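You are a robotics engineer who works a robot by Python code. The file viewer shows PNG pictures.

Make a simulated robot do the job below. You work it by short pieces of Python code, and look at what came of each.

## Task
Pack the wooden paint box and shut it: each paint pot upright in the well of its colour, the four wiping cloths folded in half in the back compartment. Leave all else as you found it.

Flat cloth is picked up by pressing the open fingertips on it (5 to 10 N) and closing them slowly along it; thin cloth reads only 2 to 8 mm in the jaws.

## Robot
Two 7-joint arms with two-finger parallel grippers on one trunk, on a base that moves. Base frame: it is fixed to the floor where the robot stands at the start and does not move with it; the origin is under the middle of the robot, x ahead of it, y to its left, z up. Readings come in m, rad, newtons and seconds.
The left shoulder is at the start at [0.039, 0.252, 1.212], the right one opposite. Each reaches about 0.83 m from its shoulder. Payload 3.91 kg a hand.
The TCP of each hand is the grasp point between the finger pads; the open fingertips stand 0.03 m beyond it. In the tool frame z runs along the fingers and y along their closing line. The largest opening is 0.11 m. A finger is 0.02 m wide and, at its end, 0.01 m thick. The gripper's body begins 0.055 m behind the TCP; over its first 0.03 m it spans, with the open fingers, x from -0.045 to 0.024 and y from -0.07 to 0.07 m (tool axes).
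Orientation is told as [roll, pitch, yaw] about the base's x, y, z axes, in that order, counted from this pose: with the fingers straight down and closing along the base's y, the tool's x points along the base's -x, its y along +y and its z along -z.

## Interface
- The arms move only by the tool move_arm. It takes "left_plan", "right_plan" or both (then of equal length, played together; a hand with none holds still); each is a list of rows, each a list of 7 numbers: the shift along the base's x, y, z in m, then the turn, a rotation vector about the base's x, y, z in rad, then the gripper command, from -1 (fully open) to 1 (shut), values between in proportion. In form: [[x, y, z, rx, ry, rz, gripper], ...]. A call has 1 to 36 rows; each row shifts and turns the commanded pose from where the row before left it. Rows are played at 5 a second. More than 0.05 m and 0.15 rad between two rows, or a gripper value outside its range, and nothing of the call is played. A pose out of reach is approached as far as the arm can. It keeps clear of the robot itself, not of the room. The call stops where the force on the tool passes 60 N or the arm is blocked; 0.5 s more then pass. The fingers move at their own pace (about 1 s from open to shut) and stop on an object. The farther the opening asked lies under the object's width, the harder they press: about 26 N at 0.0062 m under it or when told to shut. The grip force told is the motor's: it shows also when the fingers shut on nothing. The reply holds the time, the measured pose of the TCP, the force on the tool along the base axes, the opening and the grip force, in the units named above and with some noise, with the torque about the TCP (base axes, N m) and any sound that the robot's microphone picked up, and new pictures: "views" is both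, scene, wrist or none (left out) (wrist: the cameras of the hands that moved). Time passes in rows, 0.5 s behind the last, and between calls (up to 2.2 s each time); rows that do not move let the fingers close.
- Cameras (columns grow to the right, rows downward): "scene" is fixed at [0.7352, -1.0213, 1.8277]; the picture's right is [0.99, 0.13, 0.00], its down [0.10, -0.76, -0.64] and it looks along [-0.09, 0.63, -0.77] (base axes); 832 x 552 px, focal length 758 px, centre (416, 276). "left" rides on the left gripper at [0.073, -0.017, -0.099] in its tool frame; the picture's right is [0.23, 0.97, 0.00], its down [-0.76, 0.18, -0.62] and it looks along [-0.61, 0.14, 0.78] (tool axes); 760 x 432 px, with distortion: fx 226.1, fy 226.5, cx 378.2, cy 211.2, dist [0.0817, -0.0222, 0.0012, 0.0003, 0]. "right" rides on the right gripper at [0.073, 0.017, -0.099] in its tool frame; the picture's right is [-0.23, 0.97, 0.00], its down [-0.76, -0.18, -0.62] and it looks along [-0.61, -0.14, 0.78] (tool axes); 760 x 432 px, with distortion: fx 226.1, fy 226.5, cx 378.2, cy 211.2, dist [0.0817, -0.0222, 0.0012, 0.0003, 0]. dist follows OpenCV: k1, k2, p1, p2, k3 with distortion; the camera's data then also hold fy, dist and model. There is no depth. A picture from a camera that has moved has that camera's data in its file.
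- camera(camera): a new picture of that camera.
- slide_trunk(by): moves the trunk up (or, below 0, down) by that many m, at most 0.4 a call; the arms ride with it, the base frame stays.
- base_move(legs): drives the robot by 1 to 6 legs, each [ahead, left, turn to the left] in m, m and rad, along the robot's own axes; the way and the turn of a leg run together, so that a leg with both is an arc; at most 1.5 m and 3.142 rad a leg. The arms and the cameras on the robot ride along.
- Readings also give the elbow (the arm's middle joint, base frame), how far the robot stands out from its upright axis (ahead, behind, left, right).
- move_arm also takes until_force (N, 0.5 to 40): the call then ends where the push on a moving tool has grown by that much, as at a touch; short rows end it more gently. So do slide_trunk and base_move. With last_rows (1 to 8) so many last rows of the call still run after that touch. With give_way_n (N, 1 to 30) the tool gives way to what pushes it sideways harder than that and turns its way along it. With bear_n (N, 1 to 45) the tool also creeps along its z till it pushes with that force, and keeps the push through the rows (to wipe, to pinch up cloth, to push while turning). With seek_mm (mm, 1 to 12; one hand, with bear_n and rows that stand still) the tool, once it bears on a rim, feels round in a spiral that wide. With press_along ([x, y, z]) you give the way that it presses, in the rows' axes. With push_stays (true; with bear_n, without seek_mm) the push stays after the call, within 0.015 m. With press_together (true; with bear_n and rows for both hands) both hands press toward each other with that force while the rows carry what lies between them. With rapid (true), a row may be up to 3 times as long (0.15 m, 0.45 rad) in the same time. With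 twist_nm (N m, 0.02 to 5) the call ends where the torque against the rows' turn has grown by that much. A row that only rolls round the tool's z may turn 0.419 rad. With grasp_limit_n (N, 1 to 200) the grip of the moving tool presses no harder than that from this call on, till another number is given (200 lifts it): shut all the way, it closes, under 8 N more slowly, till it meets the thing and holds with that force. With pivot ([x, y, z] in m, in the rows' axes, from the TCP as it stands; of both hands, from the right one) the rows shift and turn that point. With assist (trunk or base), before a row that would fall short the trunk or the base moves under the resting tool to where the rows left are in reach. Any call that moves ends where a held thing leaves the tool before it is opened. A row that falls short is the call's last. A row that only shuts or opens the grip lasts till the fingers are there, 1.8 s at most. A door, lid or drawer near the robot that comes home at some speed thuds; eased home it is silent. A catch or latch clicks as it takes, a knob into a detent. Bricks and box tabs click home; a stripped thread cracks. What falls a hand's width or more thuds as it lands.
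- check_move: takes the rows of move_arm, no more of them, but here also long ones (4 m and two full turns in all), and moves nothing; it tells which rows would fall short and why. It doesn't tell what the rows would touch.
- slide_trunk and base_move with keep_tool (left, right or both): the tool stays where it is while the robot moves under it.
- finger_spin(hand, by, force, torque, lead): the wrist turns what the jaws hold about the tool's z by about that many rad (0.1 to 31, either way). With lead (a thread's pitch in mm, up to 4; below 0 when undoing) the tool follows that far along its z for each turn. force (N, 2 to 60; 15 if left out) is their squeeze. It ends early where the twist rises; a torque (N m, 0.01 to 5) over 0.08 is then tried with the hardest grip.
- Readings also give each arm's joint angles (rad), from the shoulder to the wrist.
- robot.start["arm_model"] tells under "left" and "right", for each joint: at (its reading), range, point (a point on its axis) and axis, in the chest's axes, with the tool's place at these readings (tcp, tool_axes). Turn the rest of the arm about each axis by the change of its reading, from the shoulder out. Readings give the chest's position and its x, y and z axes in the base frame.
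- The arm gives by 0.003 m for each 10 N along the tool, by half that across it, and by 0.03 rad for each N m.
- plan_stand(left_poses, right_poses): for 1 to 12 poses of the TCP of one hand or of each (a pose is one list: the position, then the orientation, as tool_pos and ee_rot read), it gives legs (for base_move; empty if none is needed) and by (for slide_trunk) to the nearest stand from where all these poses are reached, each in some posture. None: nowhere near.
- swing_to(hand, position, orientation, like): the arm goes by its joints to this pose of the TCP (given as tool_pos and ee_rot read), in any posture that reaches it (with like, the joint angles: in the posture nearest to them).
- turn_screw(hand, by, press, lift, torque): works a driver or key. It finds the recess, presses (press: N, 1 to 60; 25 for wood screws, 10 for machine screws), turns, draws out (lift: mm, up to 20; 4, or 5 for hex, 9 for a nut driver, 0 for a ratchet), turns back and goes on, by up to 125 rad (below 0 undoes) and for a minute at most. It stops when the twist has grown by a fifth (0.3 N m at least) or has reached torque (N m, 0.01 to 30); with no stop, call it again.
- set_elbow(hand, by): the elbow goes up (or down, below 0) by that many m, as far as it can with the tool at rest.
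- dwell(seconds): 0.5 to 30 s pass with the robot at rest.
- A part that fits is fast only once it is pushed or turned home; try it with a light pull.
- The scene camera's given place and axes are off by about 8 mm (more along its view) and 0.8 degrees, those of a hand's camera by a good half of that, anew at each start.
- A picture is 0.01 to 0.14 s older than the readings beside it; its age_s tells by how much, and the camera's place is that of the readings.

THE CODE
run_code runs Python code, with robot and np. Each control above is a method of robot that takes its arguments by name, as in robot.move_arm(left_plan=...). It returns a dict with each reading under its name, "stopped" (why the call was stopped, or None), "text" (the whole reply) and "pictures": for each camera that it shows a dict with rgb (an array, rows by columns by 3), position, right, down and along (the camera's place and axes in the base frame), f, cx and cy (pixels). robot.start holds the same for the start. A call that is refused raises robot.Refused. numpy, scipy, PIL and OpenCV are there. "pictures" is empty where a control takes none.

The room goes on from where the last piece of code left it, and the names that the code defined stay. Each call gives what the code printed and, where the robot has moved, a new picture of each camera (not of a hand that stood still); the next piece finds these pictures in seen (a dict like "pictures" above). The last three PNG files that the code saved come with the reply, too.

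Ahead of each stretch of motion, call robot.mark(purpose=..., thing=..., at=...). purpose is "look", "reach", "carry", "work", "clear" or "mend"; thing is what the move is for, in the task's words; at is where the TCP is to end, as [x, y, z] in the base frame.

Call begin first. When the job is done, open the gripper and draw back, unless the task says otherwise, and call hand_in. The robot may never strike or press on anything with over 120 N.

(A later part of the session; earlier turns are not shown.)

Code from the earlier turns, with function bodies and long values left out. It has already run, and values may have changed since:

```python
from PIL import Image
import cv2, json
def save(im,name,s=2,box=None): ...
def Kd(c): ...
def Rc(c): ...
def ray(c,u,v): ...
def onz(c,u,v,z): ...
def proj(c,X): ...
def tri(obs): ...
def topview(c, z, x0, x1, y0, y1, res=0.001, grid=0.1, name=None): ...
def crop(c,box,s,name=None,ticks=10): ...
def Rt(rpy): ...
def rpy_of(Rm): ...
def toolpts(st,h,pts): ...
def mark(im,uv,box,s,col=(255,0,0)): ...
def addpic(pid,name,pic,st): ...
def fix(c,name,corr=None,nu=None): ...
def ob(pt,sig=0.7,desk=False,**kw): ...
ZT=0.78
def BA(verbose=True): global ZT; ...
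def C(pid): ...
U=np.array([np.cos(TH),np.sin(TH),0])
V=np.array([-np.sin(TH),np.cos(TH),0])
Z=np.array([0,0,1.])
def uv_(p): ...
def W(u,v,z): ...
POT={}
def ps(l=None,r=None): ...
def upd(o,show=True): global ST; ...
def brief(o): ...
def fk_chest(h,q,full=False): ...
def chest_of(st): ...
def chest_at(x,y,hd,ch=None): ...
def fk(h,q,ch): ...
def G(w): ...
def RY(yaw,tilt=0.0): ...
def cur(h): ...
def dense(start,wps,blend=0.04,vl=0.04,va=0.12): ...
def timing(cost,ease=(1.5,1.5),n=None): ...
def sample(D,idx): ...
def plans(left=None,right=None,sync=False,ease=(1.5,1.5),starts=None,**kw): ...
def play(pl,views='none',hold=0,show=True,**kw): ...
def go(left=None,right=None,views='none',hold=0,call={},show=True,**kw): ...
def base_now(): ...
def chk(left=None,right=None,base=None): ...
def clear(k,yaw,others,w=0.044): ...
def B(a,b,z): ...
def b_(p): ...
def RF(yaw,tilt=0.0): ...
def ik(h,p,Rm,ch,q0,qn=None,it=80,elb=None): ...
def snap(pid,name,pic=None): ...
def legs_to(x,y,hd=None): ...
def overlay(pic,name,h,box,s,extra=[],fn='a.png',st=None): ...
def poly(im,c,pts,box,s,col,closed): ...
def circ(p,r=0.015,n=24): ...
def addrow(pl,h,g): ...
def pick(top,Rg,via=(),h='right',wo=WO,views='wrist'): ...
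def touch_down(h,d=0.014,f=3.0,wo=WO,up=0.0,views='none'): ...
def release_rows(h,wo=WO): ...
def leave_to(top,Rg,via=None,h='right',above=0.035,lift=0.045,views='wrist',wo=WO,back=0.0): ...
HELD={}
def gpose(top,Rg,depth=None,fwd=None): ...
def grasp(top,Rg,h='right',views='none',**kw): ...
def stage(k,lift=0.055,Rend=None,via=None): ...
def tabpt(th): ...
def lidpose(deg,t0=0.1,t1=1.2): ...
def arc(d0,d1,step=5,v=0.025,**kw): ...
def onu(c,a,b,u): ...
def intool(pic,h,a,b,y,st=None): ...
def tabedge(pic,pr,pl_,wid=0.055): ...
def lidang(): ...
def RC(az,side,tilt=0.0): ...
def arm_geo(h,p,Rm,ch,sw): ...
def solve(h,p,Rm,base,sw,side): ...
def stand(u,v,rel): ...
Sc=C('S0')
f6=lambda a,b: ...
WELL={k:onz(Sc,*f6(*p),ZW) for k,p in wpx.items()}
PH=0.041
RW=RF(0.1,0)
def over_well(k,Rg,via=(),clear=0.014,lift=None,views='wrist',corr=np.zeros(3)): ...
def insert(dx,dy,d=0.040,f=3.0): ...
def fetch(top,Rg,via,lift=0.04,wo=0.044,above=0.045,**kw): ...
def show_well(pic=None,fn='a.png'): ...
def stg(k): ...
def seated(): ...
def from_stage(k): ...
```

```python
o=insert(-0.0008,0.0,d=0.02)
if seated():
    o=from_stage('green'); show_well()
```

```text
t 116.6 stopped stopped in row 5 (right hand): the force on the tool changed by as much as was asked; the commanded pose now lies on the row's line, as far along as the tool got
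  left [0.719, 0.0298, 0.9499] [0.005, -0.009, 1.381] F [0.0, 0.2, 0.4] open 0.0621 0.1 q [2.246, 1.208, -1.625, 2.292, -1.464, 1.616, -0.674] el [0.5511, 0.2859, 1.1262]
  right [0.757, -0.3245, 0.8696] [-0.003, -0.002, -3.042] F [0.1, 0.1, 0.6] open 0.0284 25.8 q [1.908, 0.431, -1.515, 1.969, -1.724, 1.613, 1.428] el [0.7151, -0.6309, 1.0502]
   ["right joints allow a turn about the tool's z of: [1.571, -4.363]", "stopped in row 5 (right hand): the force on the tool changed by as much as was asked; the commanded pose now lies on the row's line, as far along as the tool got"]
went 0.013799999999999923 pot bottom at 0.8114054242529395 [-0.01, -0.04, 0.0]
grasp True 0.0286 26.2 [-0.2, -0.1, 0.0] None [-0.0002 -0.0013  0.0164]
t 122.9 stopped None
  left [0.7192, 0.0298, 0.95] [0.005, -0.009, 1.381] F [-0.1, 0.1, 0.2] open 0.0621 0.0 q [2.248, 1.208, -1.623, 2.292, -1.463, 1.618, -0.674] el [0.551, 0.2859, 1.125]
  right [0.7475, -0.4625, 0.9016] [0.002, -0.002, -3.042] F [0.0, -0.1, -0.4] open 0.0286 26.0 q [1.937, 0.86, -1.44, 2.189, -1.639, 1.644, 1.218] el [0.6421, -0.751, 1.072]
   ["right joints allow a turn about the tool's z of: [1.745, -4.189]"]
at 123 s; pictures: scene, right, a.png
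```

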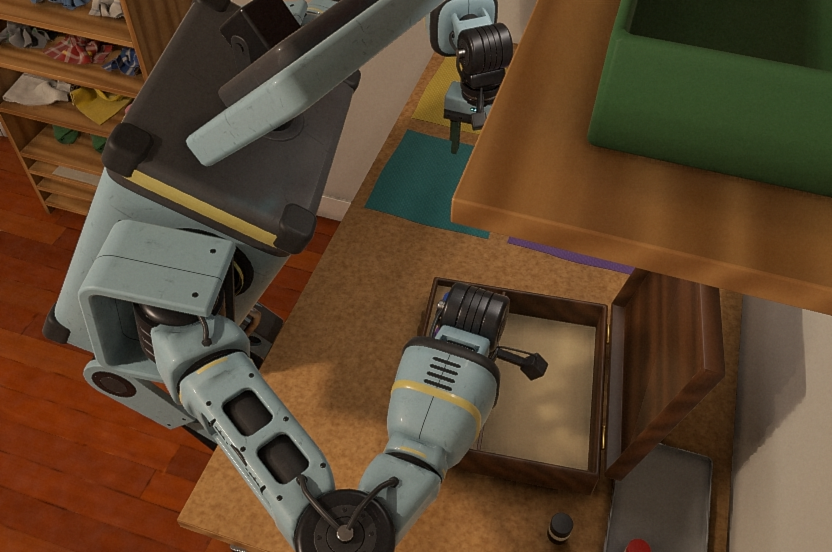

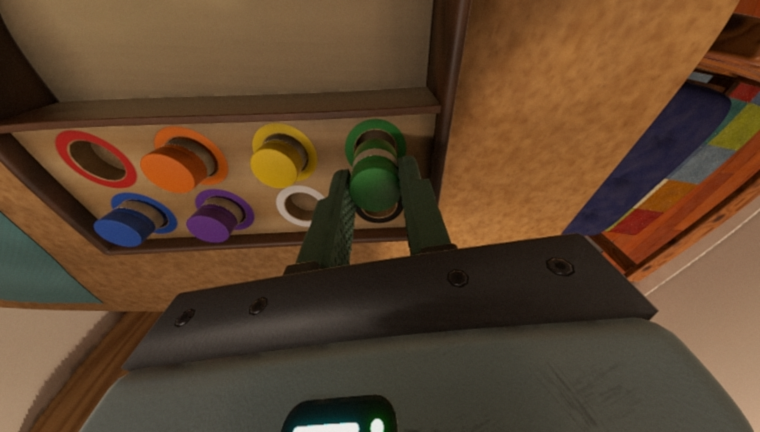

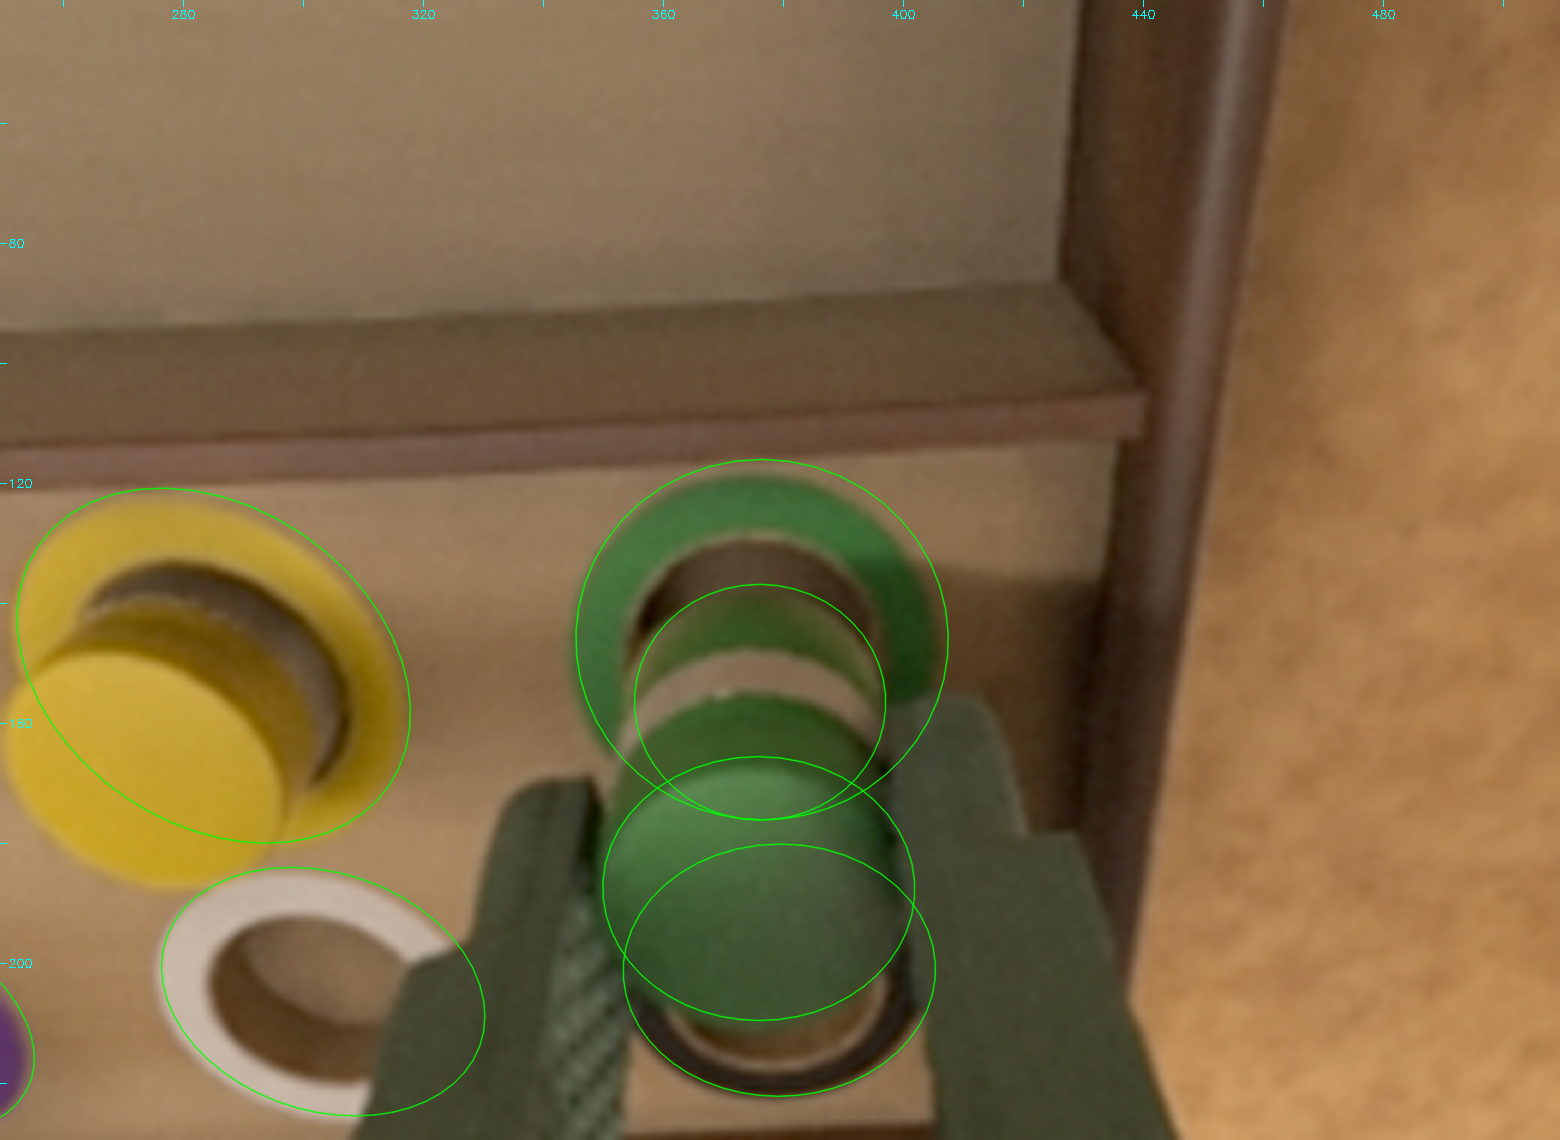

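```python
o=insert(-0.0011,0.0003)
if seated():
    o=from_stage('black'); show_well()
```

```text
t 125.5 stopped stopped in row 10 (right hand): the force on the tool changed by as much as was asked; the commanded pose now lies on the row's line, as far along as the tool got
  left [0.7191, 0.0298, 0.95] [0.005, -0.009, 1.381] F [0.0, 0.3, 0.3] open 0.0621 0.1 q [2.248, 1.208, -1.623, 2.292, -1.463, 1.618, -0.674] el [0.551, 0.2859, 1.125]
  right [0.7474, -0.462, 0.8687] [0.002, 0.0, -3.042] F [0.0, -0.3, 0.7] open 0.0286 25.7 q [1.873, 0.859, -1.473, 2.18, -1.723, 1.599, 1.213] el [0.6396, -0.7509, 1.055]
   ["right joints allow a turn about the tool's z of: [1.745, -4.189]", "stopped in row 10 (right hand): the force on the tool changed by as much as was asked; the commanded pose now lies on the row's line, as far along as the tool got"]
went 0.03289999999999993 pot bottom at 0.8112979706540474 [0.04, 0.01, 0.0]
grasp True 0.0284 25.6 [-0.2, -0.4, 0.2] None [ 0.0003 -0.0013  0.0172]
t 131.8 stopped None
  left [0.7192, 0.0298, 0.95] [0.005, -0.009, 1.381] F [0.1, 0.3, 0.3] open 0.0621 0.0 q [2.246, 1.208, -1.625, 2.292, -1.464, 1.616, -0.674] el [0.5509, 0.2861, 1.1261]
  right [0.6962, -0.4586, 0.9024] [0.002, -0.002, -3.042] F [-0.2, -0.2, -0.6] open 0.0284 25.8 q [1.918, 0.894, -1.431, 2.368, -1.635, 1.655, 1.363] el [0.634, -0.759, 1.0691]
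   ["right joints allow a turn about the tool's z of: [1.571, -4.363]"]
at 132 s; pictures: scene, right, a.png
```

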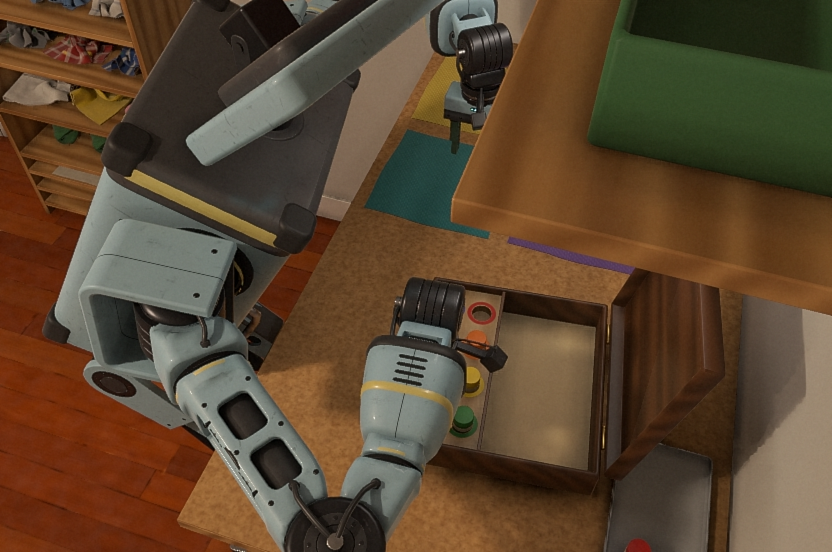

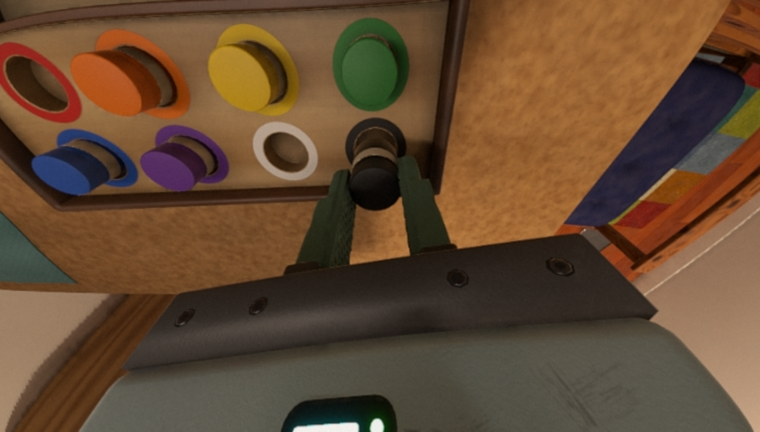

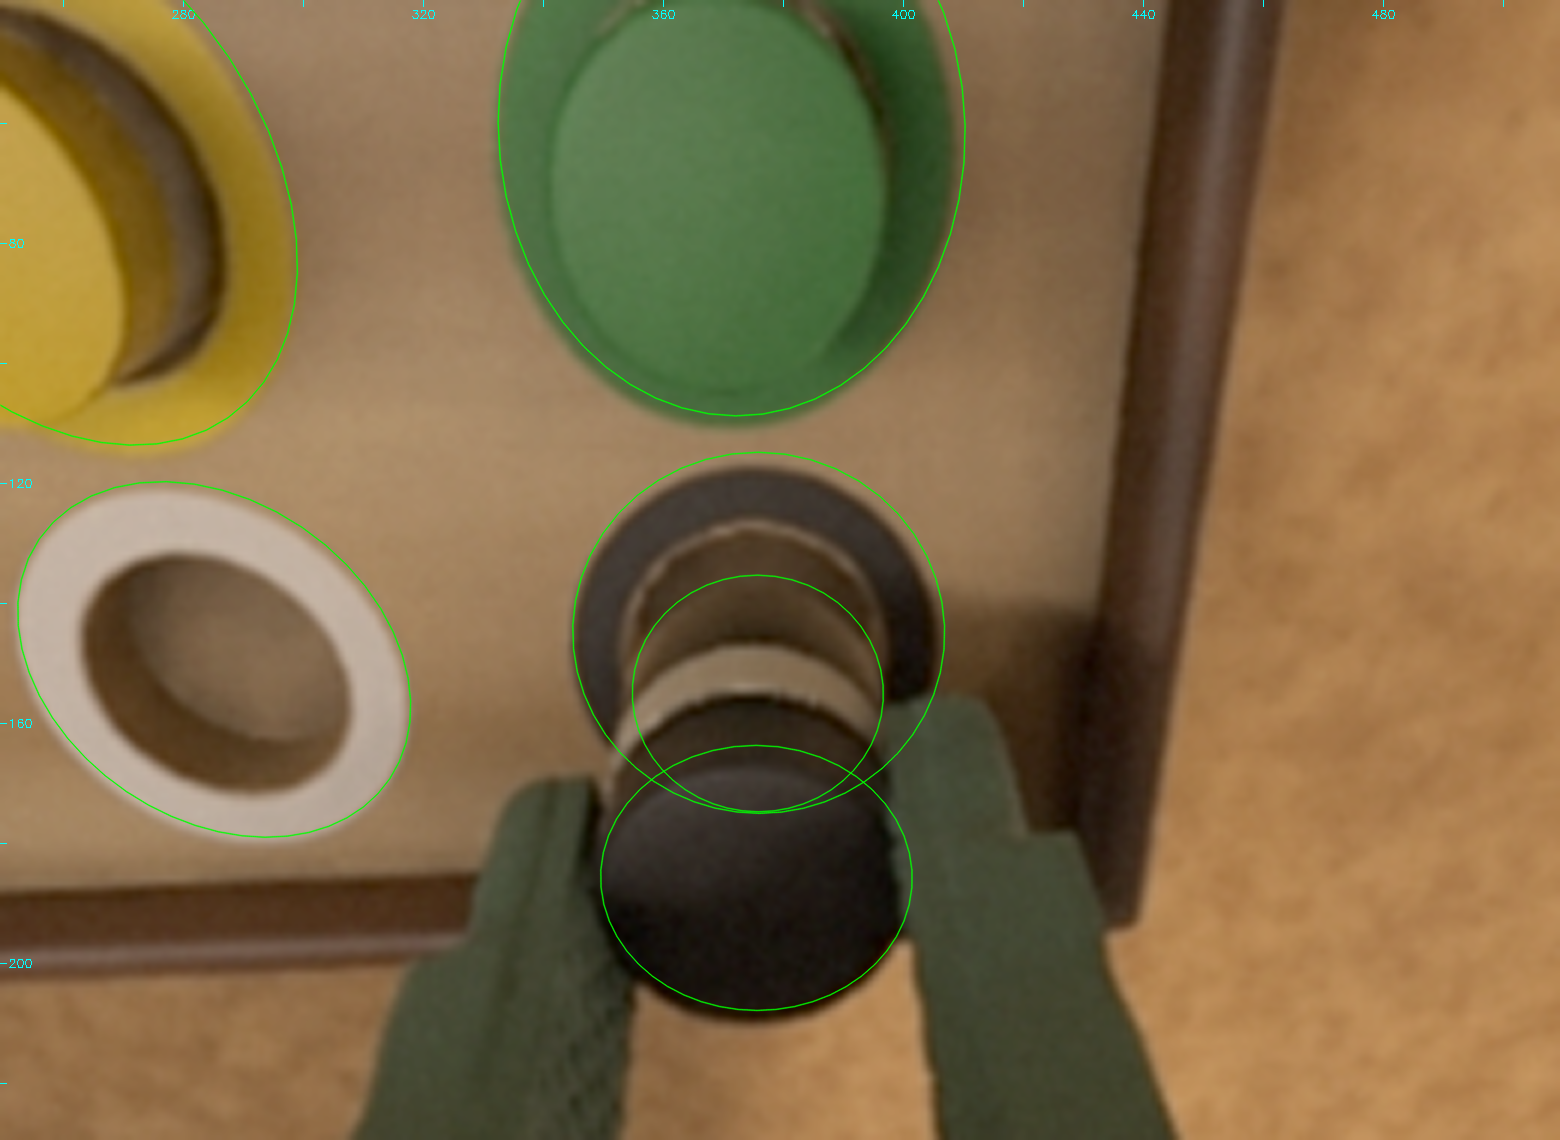

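```python
o=insert(-0.0006,0.0001)
if seated():
    top=POT['red']+[-0.002,0,0]
    robot.mark(purpose='reach',thing='red paint pot',at=gpose(top,RW,depth=0.013,fwd=0).tolist())
    if fetch(top,RW,via=[(B(0.0,-0.235,0.91),None)]):
        o=over_well('red',RW,lift=0.075,via=[(-0.0,-0.225)]); show_well()
```

```text
t 134.4 stopped stopped in row 10 (right hand): the force on the tool changed by as much as was asked; the commanded pose now lies on the row's line, as far along as the tool got
  left [0.7191, 0.0298, 0.9499] [0.005, -0.009, 1.381] F [-0.1, 0.1, 0.3] open 0.0621 0.1 q [2.246, 1.208, -1.625, 2.292, -1.463, 1.616, -0.674] el [0.5509, 0.2861, 1.1261]
  right [0.6959, -0.459, 0.8685] [0.004, -0.002, -3.042] F [-0.1, -0.1, 0.6] open 0.0284 25.6 q [1.843, 0.895, -1.475, 2.358, -1.742, 1.614, 1.351] el [0.6298, -0.7601, 1.0508]
   ["right joints allow a turn about the tool's z of: [1.571, -4.363]", "stopped in row 10 (right hand): the force on the tool changed by as much as was asked; the commanded pose now lies on the row's line, as far along as the tool got"]
went 0.03389999999999993 pot bottom at 0.8102871529650589 [0.01, -0.03, 0.0]
grasp True 0.0284 25.6 [-0.3, 0.0, -0.2] None [ 0.0003 -0.0013  0.0171]
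t 142.8 stopped None
  left [0.7192, 0.0297, 0.95] [0.005, -0.009, 1.381] F [0.0, 0.1, 0.4] open 0.0621 0.0 q [2.248, 1.208, -1.623, 2.292, -1.463, 1.616, -0.674] el [0.5509, 0.2861, 1.1261]
  right [0.7624, -0.2556, 0.9022] [-0.004, 0.005, -3.042] F [-0.4, -0.3, -0.4] open 0.0284 25.6 q [1.963, 0.222, -1.475, 1.812, -1.676, 1.662, 1.478] el [0.7342, -0.5629, 1.0659]
   ["right joints allow a turn about the tool's z of: [1.571, -4.363]"]
at 143 s; pictures: scene, right, a.png
```

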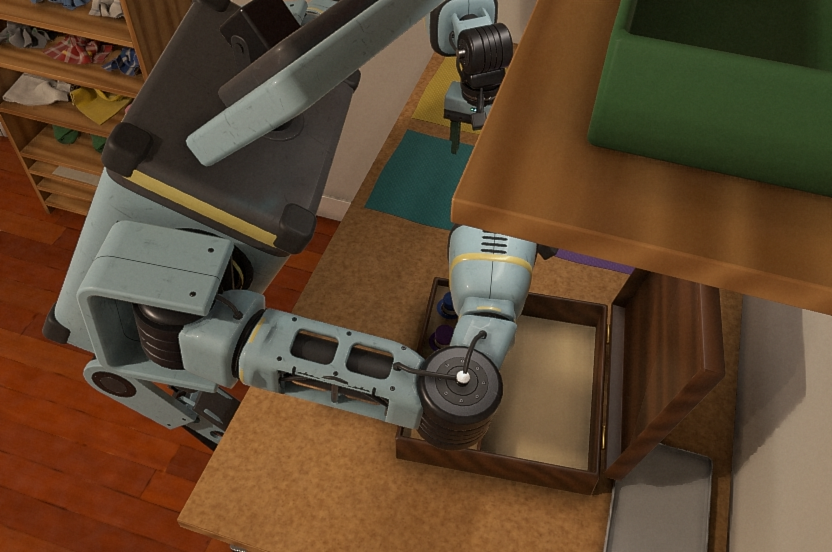

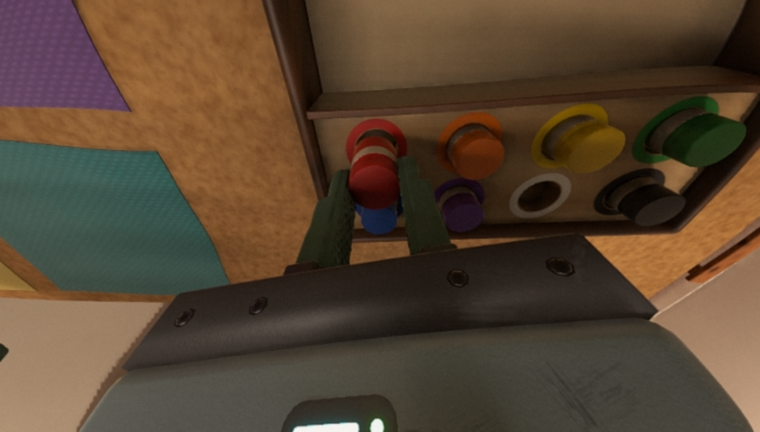

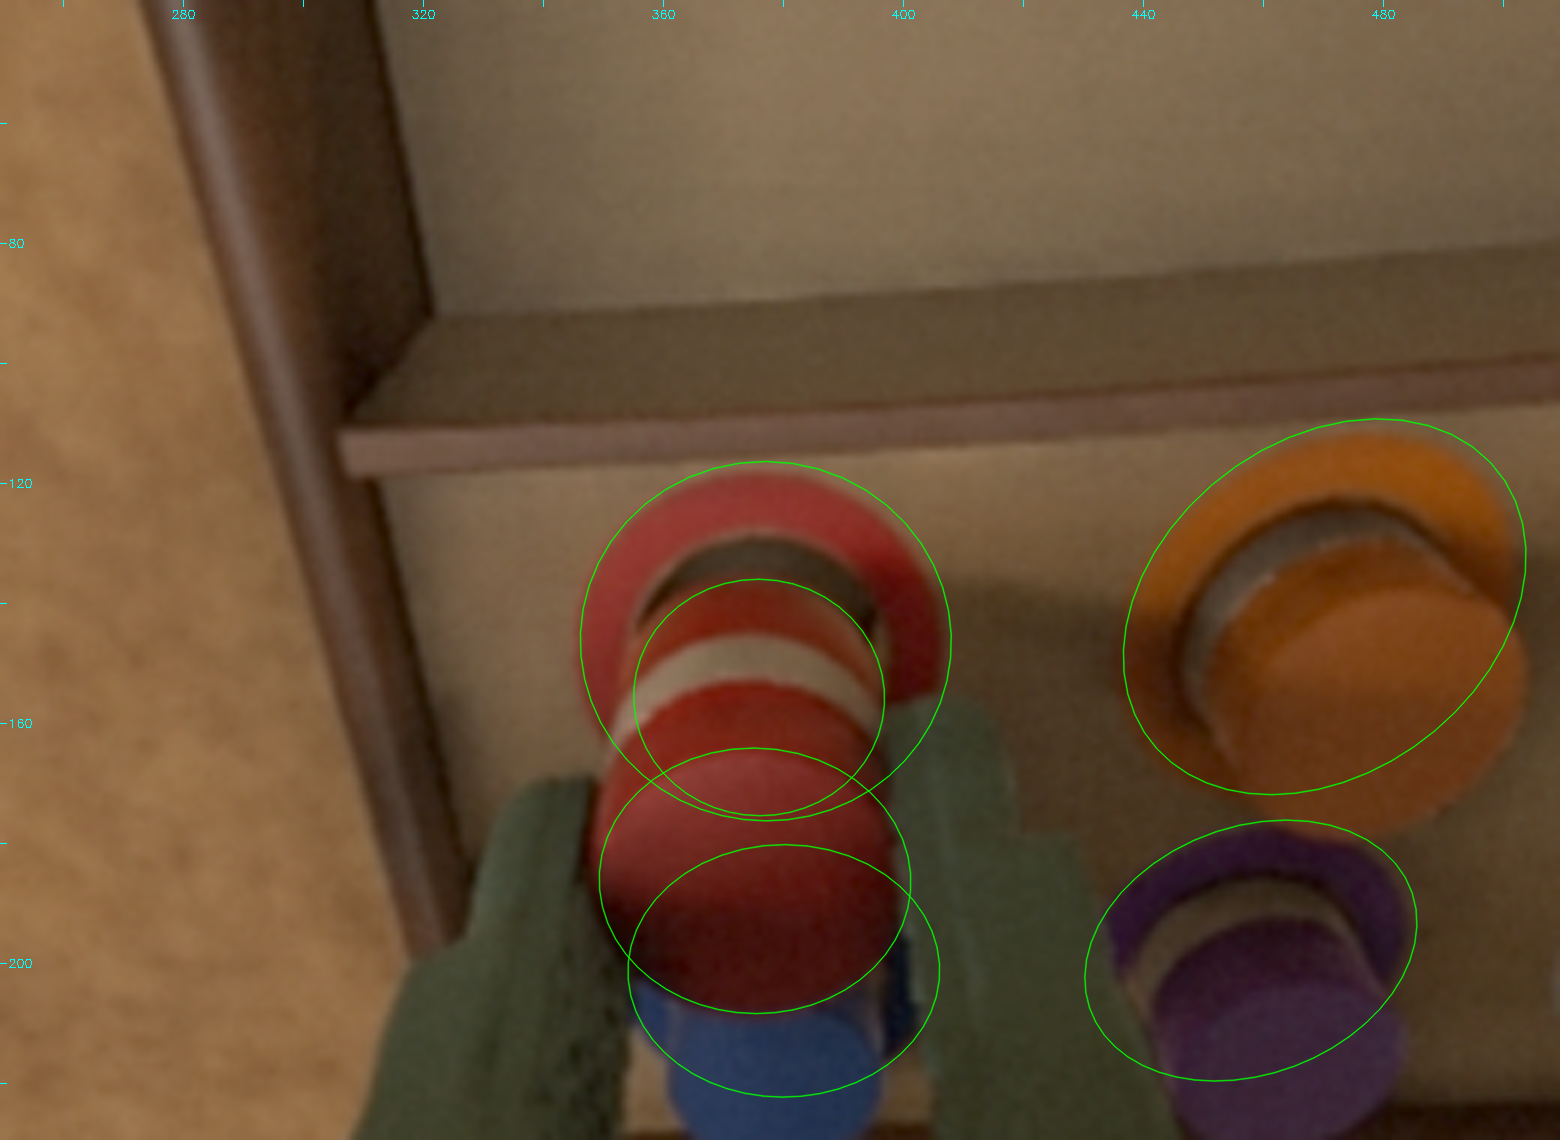

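```python
o=insert(-0.0022,-0.0004)
if seated():
    Rg=RF(0.1,0.32); Rp_=RF(0.45,0.32); top=POT['white']+[0.0,0,0]
    print(chk(right=[(WELL['white']+[0,0,0.04],Rp_)]), chk(right=[(WELL['white']+[0,0,0.04],Rg)]))
    robot.mark(purpose='reach',thing='white paint pot',at=gpose(top,Rg,depth=0.013,fwd=0).tolist())
    if fetch(top,Rg,via=[(B(0.0,-0.235,0.91),RF(0.1,0.2))]):
        o=over_well('white',Rg,lift=0.075,via=[(0.0,-0.225)]); show_well()
```

```text
t 145.4 stopped stopped in row 10 (right hand): the force on the tool changed by as much as was asked; the commanded pose now lies on the row's line, as far along as the tool got
  left [0.719, 0.0298, 0.95] [0.005, -0.009, 1.381] F [0.1, 0.0, 0.5] open 0.0621 0.0 q [2.248, 1.208, -1.623, 2.292, -1.463, 1.616, -0.674] el [0.5509, 0.2861, 1.1261]
  right [0.7602, -0.2563, 0.869] [-0.002, 0.003, -3.042] F [-0.4, -0.2, 0.8] open 0.0284 25.9 q [1.911, 0.225, -1.518, 1.812, -1.737, 1.62, 1.477] el [0.7311, -0.564, 1.0478]
   ["right joints allow a turn about the tool's z of: [1.571, -4.363]", "stopped in row 10 (right hand): the force on the tool changed by as much as was asked; the commanded pose now lies on the row's line, as far along as the tool got"]
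went 0.03320000000000001 pot bottom at 0.8109062774579148 [0.03, -0.01, 0.0]
every row is in reach every row is in reach
grasp True 0.0284 26.1 [-0.3, -0.6, -0.1] None [ 0.0044 -0.0013  0.0171]
t 154.2 stopped None
  left [0.7192, 0.0298, 0.9499] [0.005, -0.009, 1.381] F [0.1, 0.1, 0.3] open 0.0621 0.0 q [2.246, 1.208, -1.625, 2.292, -1.464, 1.614, -0.674] el [0.5509, 0.2861, 1.1261]
  right [0.6921, -0.3907, 0.9001] [-0.005, 0.319, -3.04] F [-0.2, -0.2, -0.6] open 0.0284 25.8 q [1.904, 0.67, -1.497, 2.505, -2.007, 1.698, 1.686] el [0.6801, -0.702, 1.0559]
   ["right joints allow a turn about the tool's z of: [1.396, -4.887]"]
at 154 s; pictures: scene, right, a.png
```

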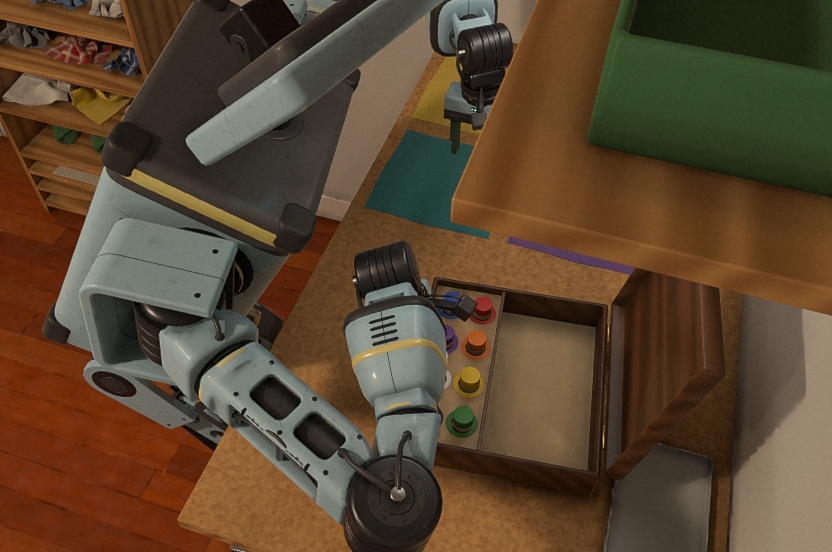

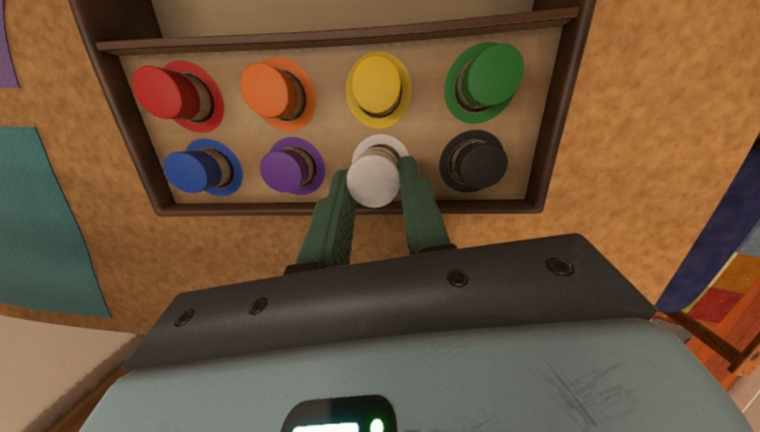

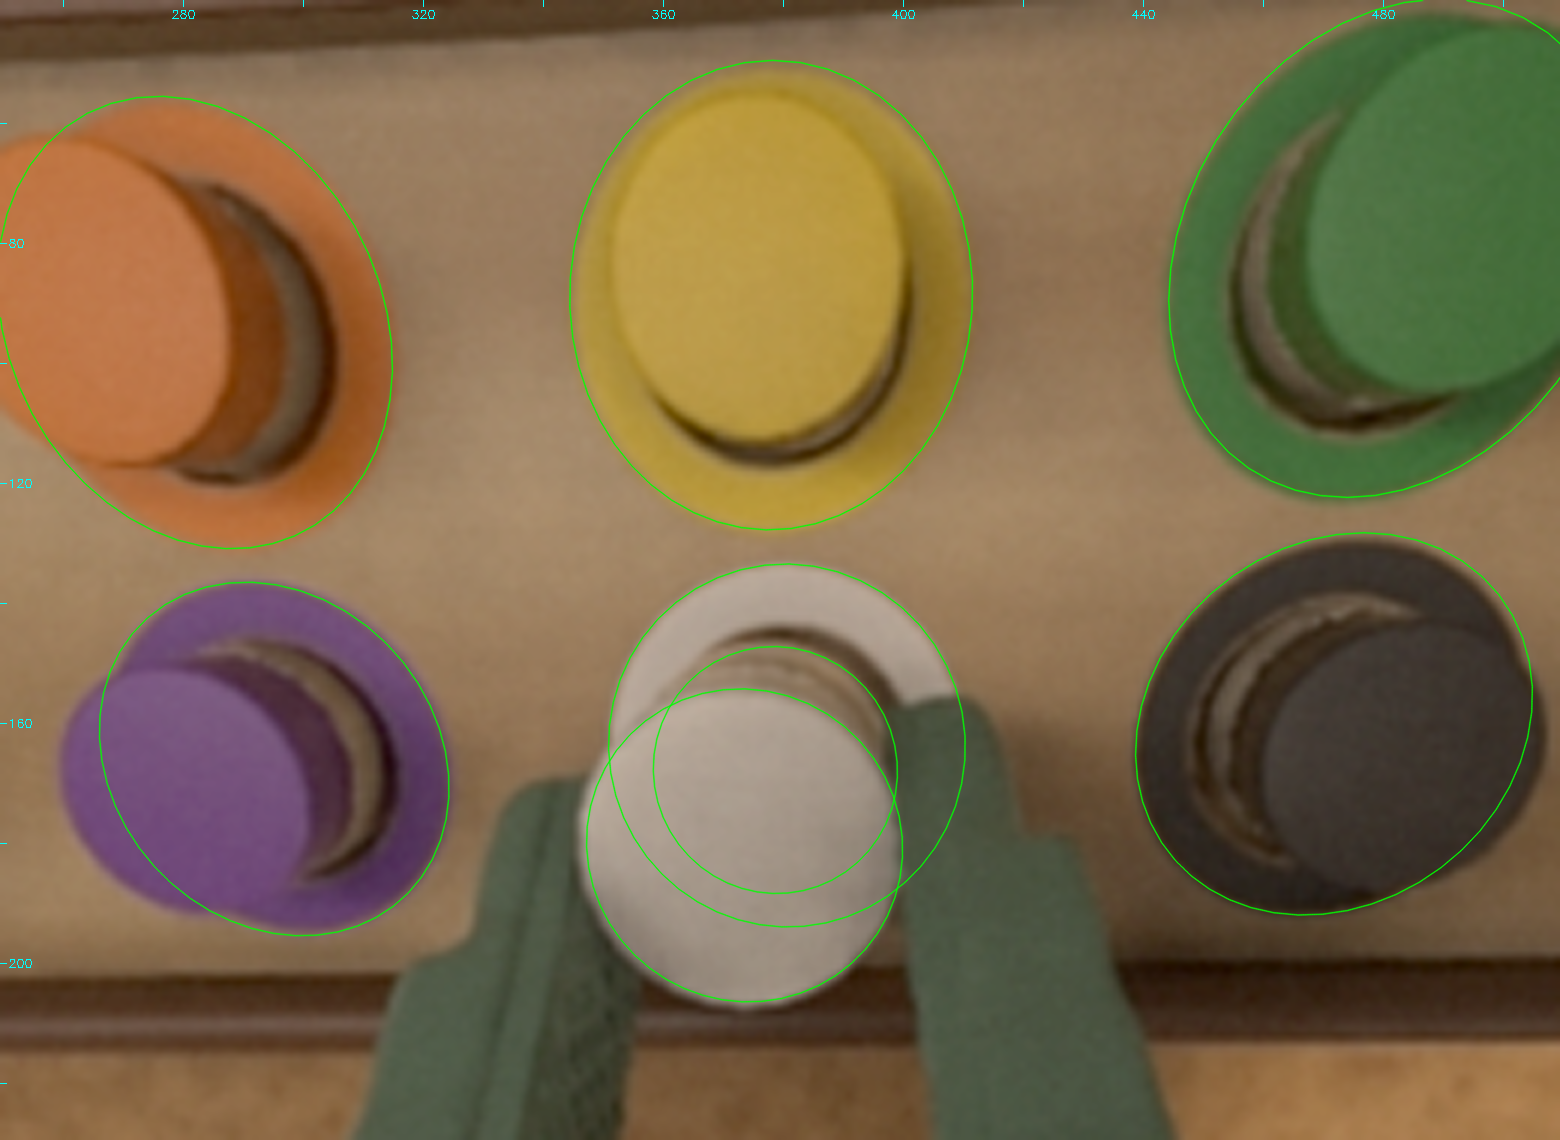

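```python
o=insert(-0.0003,-0.0006); print(seated())
```

```text
t 156.2 stopped stopped in row 7 (right hand): the force on the tool changed by as much as was asked; the commanded pose now lies on the row's line, as far along as the tool got
  left [0.7191, 0.0298, 0.95] [0.005, -0.009, 1.381] F [0.0, 0.3, 0.3] open 0.0621 0.1 q [2.246, 1.208, -1.625, 2.292, -1.464, 1.614, -0.674] el [0.5509, 0.2861, 1.1261]
  right [0.6921, -0.3913, 0.879] [-0.005, 0.319, -3.04] F [-0.6, -0.2, -0.7] open 0.0284 25.7 q [1.855, 0.675, -1.538, 2.494, -2.086, 1.679, 1.676] el [0.676, -0.7039, 1.0419]
   ["right joints allow a turn about the tool's z of: [1.571, -5.236]", "stopped in row 7 (right hand): the force on the tool changed by as much as was asked; the commanded pose now lies on the row's line, as far along as the tool got"]
went 0.021100000000000008 pot bottom at 0.8231379775974048 [0.04, 0.0, 0.02]
False
at 156 s; pictures: scene, right
```

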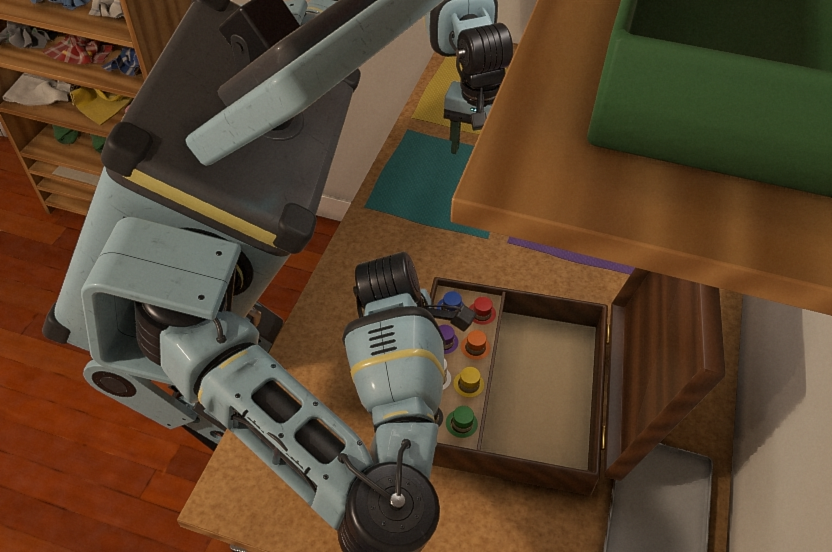

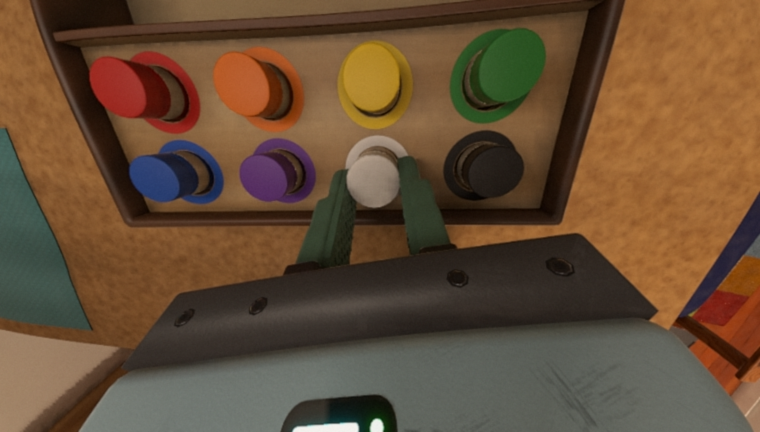

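```python
o=insert(-0.0007,0.0,d=0.018); print(seated())
pic=snap('L7','left')
def deskview(c,u0,u1,v0,v1,z=None,res=0.0006,grid=0.05,name=None,frame=None):
    z=ZT+0.002 if z is None else z
    us=np.arange(u1,u0,-res); vs=np.arange(v1,v0,-res); A,Bq=np.meshgrid(us,vs,indexing='ij')
    O,E1,E2=(np.zeros(3),U,V) if frame is None else frame
    pts=O+A.ravel()[:,None]*E1+Bq.ravel()[:,None]*E2+z*Z
    uv=proj(c,pts).astype(np.float32).reshape(A.shape+(2,))
    im=cv2.remap(np.ascontiguousarray(c['rgb']).astype(np.uint8),uv[...,0],uv[...,1],cv2.INTER_CUBIC)
    raw=im.copy()
    if grid:
        ov=im.copy()
        for x in np.arange(np.ceil(u0/grid)*grid,u1,grid):
            r=int(round((u1-x)/res)); cv2.line(ov,(0,r),(im.shape[1],r),(255,255,255),1)
            for I in(im,ov): cv2.putText(I,'%.2f'%x,(2,r-2),0,0.45,(0,255,255),1)
        for y in np.arange(np.ceil(v0/grid)*grid,v1,grid):
            q=int(round((v1-y)/res)); cv2.line(ov,(q,0),(q,im.shape[0]),(255,255,255),1)
            for I in(im,ov): cv2.putText(I,'%.2f'%y,(q+2,12),0,0.45,(0,255,255),1)
        im=cv2.addWeighted(im,0.72,ov,0.28,0)
    if name: Image.fromarray(im).save(name)
    return im
deskview(fix(pic,'left'),0.45,1.1,0.05,0.8,name='a.png');
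deskview(C('L2'),0.45,1.1,0.05,0.8,name='b.png');
deskview(Sc,0.45,1.1,0.05,0.8,name='c.png');
```

```text
t 157.9 stopped stopped in row 5 (right hand): the force on the tool changed by as much as was asked; the commanded pose now lies on the row's line, as far along as the tool got
  left [0.7191, 0.0298, 0.95] [0.005, -0.009, 1.381] F [0.1, 0.1, 0.4] open 0.0621 0.0 q [2.246, 1.208, -1.625, 2.292, -1.464, 1.616, -0.674] el [0.5509, 0.2861, 1.1261]
  right [0.6916, -0.3913, 0.8655] [-0.005, 0.321, -3.04] F [-0.3, -0.3, 0.5] open 0.0284 25.6 q [1.826, 0.677, -1.564, 2.487, -2.138, 1.669, 1.672] el [0.673, -0.7041, 1.0332]
   ["right joints allow a turn about the tool's z of: [1.571, -5.236]", "stopped in row 5 (right hand): the force on the tool changed by as much as was asked; the commanded pose now lies on the row's line, as far along as the tool got"]
went 0.013499999999999956 pot bottom at 0.8096571916049831 [0.06, -0.04, 0.02]
True
at 158 s; pictures: scene, right, a.png, b.png, c.png
```

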